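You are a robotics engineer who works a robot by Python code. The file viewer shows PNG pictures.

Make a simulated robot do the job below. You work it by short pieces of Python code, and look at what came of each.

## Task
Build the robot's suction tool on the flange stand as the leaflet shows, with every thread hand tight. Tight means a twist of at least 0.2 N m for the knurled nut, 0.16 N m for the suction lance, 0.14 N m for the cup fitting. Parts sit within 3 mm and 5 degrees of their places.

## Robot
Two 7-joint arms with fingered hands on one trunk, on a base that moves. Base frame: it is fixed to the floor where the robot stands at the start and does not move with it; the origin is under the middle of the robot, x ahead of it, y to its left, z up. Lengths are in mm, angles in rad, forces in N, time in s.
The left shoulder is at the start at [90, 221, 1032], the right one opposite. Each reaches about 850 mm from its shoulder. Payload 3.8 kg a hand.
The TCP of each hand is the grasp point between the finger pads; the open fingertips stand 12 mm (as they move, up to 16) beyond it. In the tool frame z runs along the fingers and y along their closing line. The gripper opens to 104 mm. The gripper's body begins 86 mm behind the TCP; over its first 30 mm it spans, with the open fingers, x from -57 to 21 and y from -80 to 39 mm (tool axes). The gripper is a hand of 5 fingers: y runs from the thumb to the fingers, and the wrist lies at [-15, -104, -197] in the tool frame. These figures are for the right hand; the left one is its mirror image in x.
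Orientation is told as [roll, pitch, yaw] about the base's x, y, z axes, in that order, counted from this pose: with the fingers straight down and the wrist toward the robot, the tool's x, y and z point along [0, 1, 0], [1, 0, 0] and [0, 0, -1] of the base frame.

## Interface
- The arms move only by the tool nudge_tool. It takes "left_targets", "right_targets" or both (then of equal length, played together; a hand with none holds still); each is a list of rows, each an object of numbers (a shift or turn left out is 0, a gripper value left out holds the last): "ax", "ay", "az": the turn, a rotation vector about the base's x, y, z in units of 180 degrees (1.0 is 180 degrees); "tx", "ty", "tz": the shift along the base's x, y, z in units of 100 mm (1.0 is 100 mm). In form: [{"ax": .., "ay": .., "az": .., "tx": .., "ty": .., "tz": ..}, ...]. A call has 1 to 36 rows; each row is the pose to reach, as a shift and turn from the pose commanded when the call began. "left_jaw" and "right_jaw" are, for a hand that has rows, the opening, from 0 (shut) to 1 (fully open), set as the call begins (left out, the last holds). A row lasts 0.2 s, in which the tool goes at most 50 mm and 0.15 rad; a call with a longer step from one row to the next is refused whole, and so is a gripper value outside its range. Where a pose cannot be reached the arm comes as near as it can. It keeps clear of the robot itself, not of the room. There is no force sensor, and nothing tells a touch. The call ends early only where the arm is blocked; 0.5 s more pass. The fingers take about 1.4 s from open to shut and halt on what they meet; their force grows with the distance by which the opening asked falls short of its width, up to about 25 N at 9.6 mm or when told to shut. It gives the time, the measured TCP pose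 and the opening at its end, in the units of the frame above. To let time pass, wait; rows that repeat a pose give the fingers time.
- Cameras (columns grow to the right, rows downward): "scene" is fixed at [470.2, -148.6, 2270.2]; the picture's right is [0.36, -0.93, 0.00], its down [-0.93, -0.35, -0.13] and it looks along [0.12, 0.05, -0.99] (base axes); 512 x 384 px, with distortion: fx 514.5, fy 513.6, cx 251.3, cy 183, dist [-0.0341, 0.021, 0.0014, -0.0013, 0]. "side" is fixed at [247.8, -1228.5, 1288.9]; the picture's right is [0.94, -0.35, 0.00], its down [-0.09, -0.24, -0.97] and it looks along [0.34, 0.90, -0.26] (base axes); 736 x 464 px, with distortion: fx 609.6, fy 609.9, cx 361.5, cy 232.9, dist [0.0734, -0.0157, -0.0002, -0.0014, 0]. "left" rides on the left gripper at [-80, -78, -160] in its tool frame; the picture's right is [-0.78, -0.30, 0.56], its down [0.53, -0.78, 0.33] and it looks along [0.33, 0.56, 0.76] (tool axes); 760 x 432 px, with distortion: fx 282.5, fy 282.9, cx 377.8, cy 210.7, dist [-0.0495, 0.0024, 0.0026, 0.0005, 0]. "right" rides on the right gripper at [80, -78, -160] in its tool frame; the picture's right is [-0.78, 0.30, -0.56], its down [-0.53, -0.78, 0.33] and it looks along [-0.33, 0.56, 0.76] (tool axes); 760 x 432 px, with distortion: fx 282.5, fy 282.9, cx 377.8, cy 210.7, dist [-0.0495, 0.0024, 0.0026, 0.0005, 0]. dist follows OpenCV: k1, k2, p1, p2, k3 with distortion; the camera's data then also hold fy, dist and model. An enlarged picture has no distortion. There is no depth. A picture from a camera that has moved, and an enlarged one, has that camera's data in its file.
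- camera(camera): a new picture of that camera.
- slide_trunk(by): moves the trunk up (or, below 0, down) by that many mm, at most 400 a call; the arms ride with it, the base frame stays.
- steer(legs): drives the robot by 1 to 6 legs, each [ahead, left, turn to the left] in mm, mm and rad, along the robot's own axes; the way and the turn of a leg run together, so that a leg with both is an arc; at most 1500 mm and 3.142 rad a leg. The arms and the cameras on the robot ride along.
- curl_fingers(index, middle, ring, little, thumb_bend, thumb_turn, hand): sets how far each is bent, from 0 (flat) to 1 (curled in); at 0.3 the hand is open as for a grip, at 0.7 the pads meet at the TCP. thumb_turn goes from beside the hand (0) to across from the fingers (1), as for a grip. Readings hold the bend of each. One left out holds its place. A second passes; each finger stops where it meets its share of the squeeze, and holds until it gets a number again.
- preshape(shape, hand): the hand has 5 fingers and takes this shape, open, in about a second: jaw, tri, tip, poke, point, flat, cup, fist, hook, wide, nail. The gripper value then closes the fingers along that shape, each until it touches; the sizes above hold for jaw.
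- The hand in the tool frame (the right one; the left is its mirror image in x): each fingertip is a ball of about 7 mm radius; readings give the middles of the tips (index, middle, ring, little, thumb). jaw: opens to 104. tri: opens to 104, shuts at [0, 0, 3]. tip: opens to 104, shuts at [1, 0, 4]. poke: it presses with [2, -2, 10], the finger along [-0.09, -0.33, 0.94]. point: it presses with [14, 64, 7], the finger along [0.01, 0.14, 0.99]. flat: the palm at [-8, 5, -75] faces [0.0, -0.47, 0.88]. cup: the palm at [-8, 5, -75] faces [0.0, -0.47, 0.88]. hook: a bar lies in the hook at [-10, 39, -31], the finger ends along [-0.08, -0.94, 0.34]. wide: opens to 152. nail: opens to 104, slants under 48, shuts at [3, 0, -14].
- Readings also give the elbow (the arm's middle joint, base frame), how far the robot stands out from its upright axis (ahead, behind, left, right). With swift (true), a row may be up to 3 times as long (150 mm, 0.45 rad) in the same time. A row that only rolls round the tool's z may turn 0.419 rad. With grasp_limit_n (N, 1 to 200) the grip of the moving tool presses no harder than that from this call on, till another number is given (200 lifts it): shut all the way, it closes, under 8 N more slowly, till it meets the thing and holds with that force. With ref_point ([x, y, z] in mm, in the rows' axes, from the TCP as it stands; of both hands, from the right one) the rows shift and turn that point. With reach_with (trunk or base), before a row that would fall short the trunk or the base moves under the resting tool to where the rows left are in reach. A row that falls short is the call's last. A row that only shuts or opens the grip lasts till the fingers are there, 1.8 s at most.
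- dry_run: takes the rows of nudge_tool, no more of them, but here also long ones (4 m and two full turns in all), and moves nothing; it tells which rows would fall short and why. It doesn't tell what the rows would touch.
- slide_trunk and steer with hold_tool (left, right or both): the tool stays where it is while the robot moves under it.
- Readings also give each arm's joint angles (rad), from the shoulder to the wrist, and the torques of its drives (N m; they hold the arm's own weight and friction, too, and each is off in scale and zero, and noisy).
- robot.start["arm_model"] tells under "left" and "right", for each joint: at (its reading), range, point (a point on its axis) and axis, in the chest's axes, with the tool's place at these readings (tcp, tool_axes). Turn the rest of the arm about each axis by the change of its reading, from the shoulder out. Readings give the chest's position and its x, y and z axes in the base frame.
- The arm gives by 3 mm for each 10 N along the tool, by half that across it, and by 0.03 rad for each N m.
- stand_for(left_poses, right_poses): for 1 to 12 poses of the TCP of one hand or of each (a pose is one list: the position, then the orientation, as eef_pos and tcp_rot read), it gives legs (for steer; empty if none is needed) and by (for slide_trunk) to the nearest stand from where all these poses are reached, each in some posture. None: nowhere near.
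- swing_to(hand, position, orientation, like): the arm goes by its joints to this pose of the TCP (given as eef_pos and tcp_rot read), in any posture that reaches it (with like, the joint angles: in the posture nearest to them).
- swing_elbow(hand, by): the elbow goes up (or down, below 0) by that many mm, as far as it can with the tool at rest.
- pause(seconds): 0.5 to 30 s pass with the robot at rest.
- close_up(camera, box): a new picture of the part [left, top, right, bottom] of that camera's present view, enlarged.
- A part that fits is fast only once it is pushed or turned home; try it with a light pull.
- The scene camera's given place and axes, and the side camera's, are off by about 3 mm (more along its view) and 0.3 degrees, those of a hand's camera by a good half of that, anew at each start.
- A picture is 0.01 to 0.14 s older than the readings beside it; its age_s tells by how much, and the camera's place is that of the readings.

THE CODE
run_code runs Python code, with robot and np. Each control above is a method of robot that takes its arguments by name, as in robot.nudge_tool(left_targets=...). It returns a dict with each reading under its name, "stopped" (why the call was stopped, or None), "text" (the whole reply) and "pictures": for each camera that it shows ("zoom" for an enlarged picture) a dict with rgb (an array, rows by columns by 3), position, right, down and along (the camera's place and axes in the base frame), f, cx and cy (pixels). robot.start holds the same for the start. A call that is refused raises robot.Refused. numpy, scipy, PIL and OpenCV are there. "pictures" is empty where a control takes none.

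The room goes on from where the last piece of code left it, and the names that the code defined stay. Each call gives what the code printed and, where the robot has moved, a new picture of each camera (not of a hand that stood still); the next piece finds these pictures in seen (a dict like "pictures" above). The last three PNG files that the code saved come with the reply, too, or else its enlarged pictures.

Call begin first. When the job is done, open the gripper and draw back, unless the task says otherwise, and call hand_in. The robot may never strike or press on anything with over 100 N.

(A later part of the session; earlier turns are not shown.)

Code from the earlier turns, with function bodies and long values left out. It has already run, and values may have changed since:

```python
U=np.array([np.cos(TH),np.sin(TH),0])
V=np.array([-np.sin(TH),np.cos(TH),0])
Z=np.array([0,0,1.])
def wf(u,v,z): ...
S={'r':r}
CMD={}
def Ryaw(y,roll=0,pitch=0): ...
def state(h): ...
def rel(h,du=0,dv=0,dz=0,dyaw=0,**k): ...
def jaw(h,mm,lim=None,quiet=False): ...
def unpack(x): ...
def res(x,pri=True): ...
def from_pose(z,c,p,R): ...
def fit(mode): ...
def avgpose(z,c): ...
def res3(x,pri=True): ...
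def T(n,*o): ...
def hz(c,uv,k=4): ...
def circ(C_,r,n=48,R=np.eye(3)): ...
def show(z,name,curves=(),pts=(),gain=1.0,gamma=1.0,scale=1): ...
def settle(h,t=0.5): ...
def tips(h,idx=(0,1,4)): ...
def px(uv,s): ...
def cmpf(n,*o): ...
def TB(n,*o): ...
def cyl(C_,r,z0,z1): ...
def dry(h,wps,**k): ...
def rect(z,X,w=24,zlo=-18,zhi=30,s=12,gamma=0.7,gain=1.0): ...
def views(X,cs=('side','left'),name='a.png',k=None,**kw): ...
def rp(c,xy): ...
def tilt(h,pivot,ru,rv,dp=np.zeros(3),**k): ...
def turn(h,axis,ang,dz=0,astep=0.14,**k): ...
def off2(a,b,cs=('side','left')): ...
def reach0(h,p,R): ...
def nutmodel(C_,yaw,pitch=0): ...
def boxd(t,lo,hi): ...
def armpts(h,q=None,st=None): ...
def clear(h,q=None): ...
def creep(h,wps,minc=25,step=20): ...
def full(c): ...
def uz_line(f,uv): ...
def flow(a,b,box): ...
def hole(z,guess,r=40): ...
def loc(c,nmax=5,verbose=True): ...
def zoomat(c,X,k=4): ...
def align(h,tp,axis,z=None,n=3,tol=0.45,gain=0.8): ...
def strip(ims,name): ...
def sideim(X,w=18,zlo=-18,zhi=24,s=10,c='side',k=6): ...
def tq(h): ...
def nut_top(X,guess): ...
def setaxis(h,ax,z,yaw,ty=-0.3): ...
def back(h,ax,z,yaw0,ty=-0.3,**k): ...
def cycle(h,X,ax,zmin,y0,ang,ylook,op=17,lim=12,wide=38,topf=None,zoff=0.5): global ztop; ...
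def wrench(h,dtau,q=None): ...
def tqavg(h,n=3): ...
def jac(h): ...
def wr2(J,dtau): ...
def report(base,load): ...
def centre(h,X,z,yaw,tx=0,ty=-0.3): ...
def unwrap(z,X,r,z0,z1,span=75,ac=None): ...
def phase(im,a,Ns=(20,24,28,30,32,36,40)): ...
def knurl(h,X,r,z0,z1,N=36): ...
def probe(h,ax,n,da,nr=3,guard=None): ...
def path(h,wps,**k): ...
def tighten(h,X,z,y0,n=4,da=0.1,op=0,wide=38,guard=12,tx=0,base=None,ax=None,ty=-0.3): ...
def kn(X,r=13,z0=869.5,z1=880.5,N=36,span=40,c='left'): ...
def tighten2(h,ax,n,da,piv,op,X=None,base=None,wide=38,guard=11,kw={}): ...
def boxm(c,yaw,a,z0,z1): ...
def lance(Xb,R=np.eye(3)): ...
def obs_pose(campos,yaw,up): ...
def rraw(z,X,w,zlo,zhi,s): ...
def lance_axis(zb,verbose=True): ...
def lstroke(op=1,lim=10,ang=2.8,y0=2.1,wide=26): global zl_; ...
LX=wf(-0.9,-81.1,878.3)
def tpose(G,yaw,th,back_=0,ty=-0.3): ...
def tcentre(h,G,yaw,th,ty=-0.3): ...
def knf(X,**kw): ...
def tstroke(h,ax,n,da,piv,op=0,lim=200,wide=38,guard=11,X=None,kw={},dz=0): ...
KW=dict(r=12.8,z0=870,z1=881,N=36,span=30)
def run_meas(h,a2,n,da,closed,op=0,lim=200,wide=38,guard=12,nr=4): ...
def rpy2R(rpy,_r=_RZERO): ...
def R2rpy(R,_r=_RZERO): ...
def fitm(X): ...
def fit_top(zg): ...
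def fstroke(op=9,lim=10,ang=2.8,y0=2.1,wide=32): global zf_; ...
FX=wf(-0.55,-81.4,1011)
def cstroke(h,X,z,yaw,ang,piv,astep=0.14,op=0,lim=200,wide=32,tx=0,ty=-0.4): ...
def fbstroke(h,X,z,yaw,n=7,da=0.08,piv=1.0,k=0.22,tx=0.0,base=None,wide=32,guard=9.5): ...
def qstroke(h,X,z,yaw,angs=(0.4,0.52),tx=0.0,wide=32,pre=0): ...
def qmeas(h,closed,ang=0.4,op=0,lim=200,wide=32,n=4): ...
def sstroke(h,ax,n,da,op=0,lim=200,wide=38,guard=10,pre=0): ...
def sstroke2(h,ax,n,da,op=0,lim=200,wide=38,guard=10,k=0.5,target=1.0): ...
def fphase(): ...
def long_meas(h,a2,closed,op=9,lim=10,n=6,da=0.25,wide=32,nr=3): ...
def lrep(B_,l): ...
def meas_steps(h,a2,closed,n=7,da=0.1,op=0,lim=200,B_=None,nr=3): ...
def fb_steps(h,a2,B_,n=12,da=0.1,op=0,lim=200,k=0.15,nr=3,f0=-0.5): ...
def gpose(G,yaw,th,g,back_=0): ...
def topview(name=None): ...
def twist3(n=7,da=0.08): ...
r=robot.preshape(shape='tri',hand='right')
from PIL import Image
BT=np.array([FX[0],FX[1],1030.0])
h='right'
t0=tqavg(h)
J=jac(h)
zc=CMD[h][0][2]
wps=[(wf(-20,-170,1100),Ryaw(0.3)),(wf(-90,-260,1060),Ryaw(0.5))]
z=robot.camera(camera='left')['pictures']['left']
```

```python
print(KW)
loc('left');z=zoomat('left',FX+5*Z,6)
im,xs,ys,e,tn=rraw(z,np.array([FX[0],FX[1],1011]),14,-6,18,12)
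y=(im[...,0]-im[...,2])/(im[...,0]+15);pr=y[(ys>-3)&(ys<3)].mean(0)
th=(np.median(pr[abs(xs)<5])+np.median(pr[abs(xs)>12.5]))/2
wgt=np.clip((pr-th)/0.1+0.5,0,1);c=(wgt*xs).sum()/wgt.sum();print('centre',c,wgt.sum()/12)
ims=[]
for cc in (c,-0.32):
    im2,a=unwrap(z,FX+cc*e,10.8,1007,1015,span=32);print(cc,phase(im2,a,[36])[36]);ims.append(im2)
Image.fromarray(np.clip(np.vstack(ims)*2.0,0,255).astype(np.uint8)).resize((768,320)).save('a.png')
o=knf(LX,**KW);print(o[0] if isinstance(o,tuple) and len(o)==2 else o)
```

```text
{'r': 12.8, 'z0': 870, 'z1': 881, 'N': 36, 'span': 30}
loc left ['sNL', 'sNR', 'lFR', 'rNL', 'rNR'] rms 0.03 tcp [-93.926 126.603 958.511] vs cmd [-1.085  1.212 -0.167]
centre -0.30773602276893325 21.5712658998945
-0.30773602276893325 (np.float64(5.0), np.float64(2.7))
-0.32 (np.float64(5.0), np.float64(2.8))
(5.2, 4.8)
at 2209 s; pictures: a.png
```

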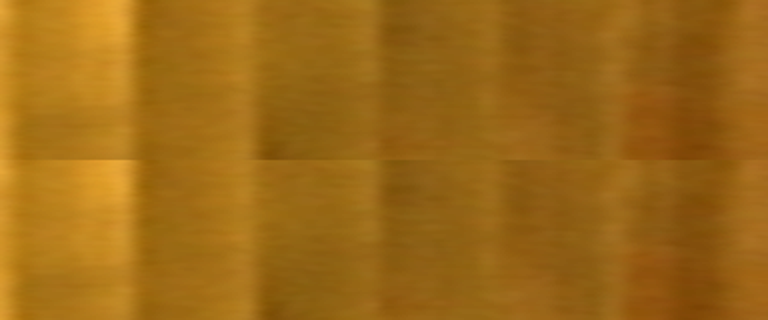

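```python
p,R=CMD['left']
wps=[(p-20*U+60*V+20*Z,R),(wf(-130,260,1020),Ryaw(-0.8))]
print(dry('left',wps))
path('left',wps)
jaw('left',90)
r=robot.pause(seconds=3);S['r']=r
z=robot.close_up(camera='side',box=[300,170,460,320])['pictures']['zoom'];show(z,'a.png',gamma=0.7,scale=1.5)
```

```text
left hand would fall short: row 4, 5, 6, 7, 8 (row 4: joint 4 at its end (1 is at the shoulder); short by 18.0 mm and 0.105 rad; the last pose is in reach with the trunk moved by 50.0 mm; with reach_with the robot looks for a place from which the rows are in reach)
left fingertips at the last pose, as now bent (base frame): [[516.0, 179.0, 1015.0], [526.0, 195.0, 1015.0], [509.0, 223.0, 1074.0], [515.0, 232.0, 1081.0], [486.0, 208.0, 1016.0]]
None
left uvz [-111.241  182.247  976.5  ] yaw -1.125 err uvz [ 18.759 -77.753 -43.5  ] rot(mrad) [-305. -339. -296.] w 24.1
FELL SHORT left uvz [-111.241  182.247  976.5  ] yaw -1.125 err uvz [ 18.759 -77.753 -43.5  ] rot(mrad) [-305. -339. -296.] w 24.1 ['left hand out of reach, approached as far as the arm can: row 3 (row 3: joint 4 at its end (1 is at the shoulder); short by 5.0 mm and 0.0 rad)']
Traceback (most recent call last):
  File "code218", line 4, in <module>
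    path('left',wps)
    ~~~~^^^^^^^^^^^^
  File "code86", line 7, in path
    print('FELL SHORT',state(h),[l for l in r['text'].split('\n') if 'short' in l]);resync(h);raise Stop('short')
                                                                                              ^^^^^^^^^^^^^^^^^^^
Stop: short
at 2210 s; pictures: scene, left, side
```

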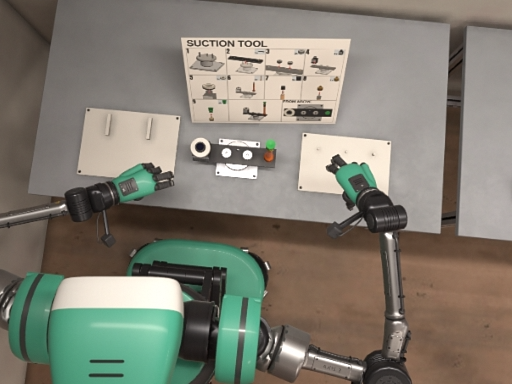

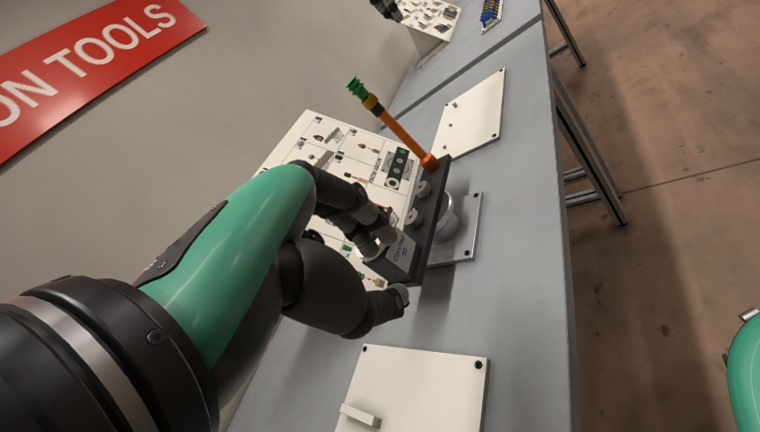

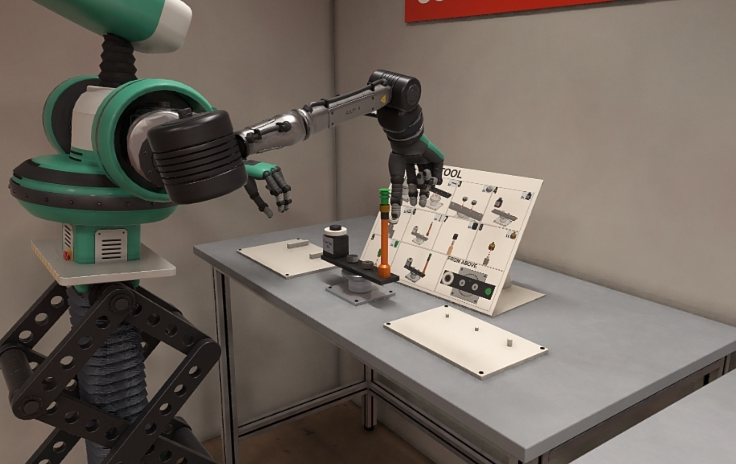

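```python
import io,contextlib
p,R=CMD['left']
for wps in ([(wf(-70,230,990),R),(wf(-50,300,1020),Ryaw(-0.9))],[(wf(-50,240,990),R),(wf(-30,310,1010),Ryaw(-1.0))]):
    b=io.StringIO()
    with contextlib.redirect_stdout(b): dry('left',wps)
    print(b.getvalue())
    if 'every row is in reach' in b.getvalue():
        path('left',wps);break
jaw('left',90)
r=robot.pause(seconds=3);S['r']=r
print(state('left'));print(state('right'))
z=robot.close_up(camera='side',box=[300,170,460,320])['pictures']['zoom'];show(z,'a.png',gamma=0.7,scale=1.5)
```

```text
every row is in reach
left fingertips at the last pose, as now bent (base frame): [[582.0, 237.0, 1016.0], [593.0, 252.0, 1016.0], [580.0, 281.0, 1075.0], [587.0, 290.0, 1082.0], [555.0, 269.0, 1017.0]]

left uvz [ -47.67   300.124 1020.9  ] yaw -0.899 err uvz [2.33  0.124 0.9  ] rot(mrad) [2. 3. 1.] w 24.1
left uvz [ -48.605  301.625 1019.8  ] yaw -0.899 err uvz [ 1.395  1.625 -0.2  ] rot(mrad) [2. 0. 1.] w 88.8 [[-8.8, 52.3, 4.0], [8.7, 52.0, 4.6], [25.1, -8.1, -54.9], [36.3, -7.5, -61.8], [0.5, -53.0, 3.2]]
left uvz [ -48.605  301.625 1019.8  ] yaw -0.899 err uvz [ 1.395  1.625 -0.2  ] rot(mrad) [2. 0. 1.] w 89.1
right uvz [ -87.499 -257.111 1060.1  ] yaw 0.499 err uvz [2.501 2.889 0.1  ] rot(mrad) [-2.  6. -1.] w 93.0
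at 2216 s; pictures: scene, left, side, a.png
```

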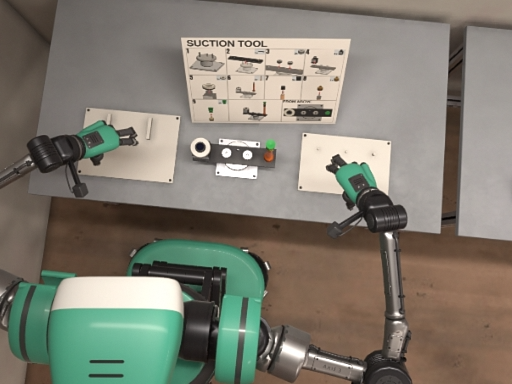

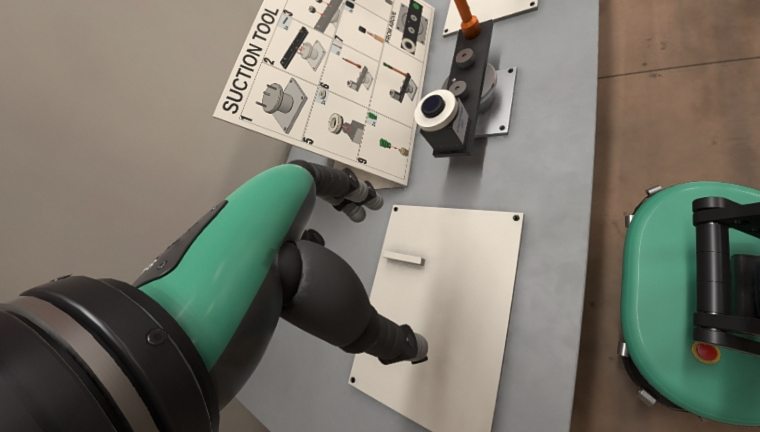

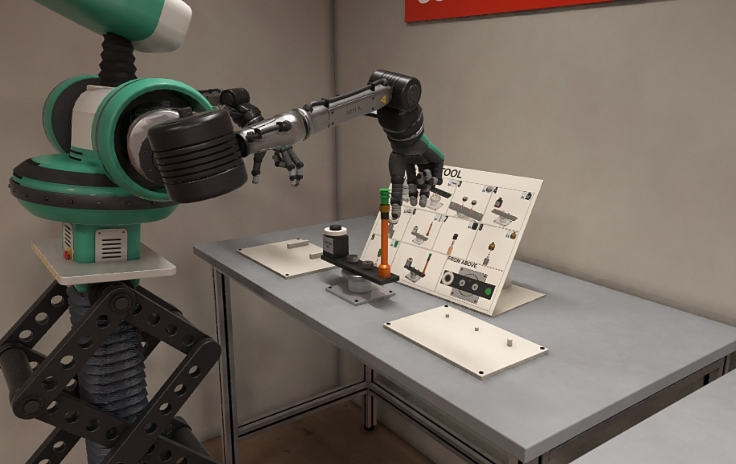

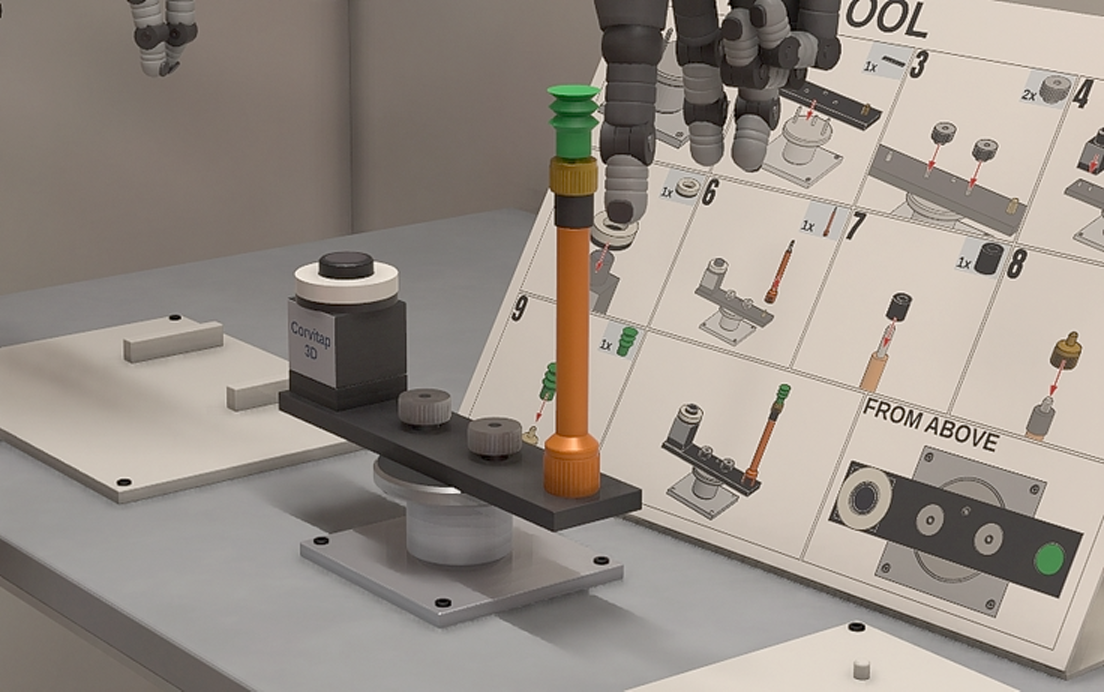

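Request:
hand_in()

```text
Handed in.
```

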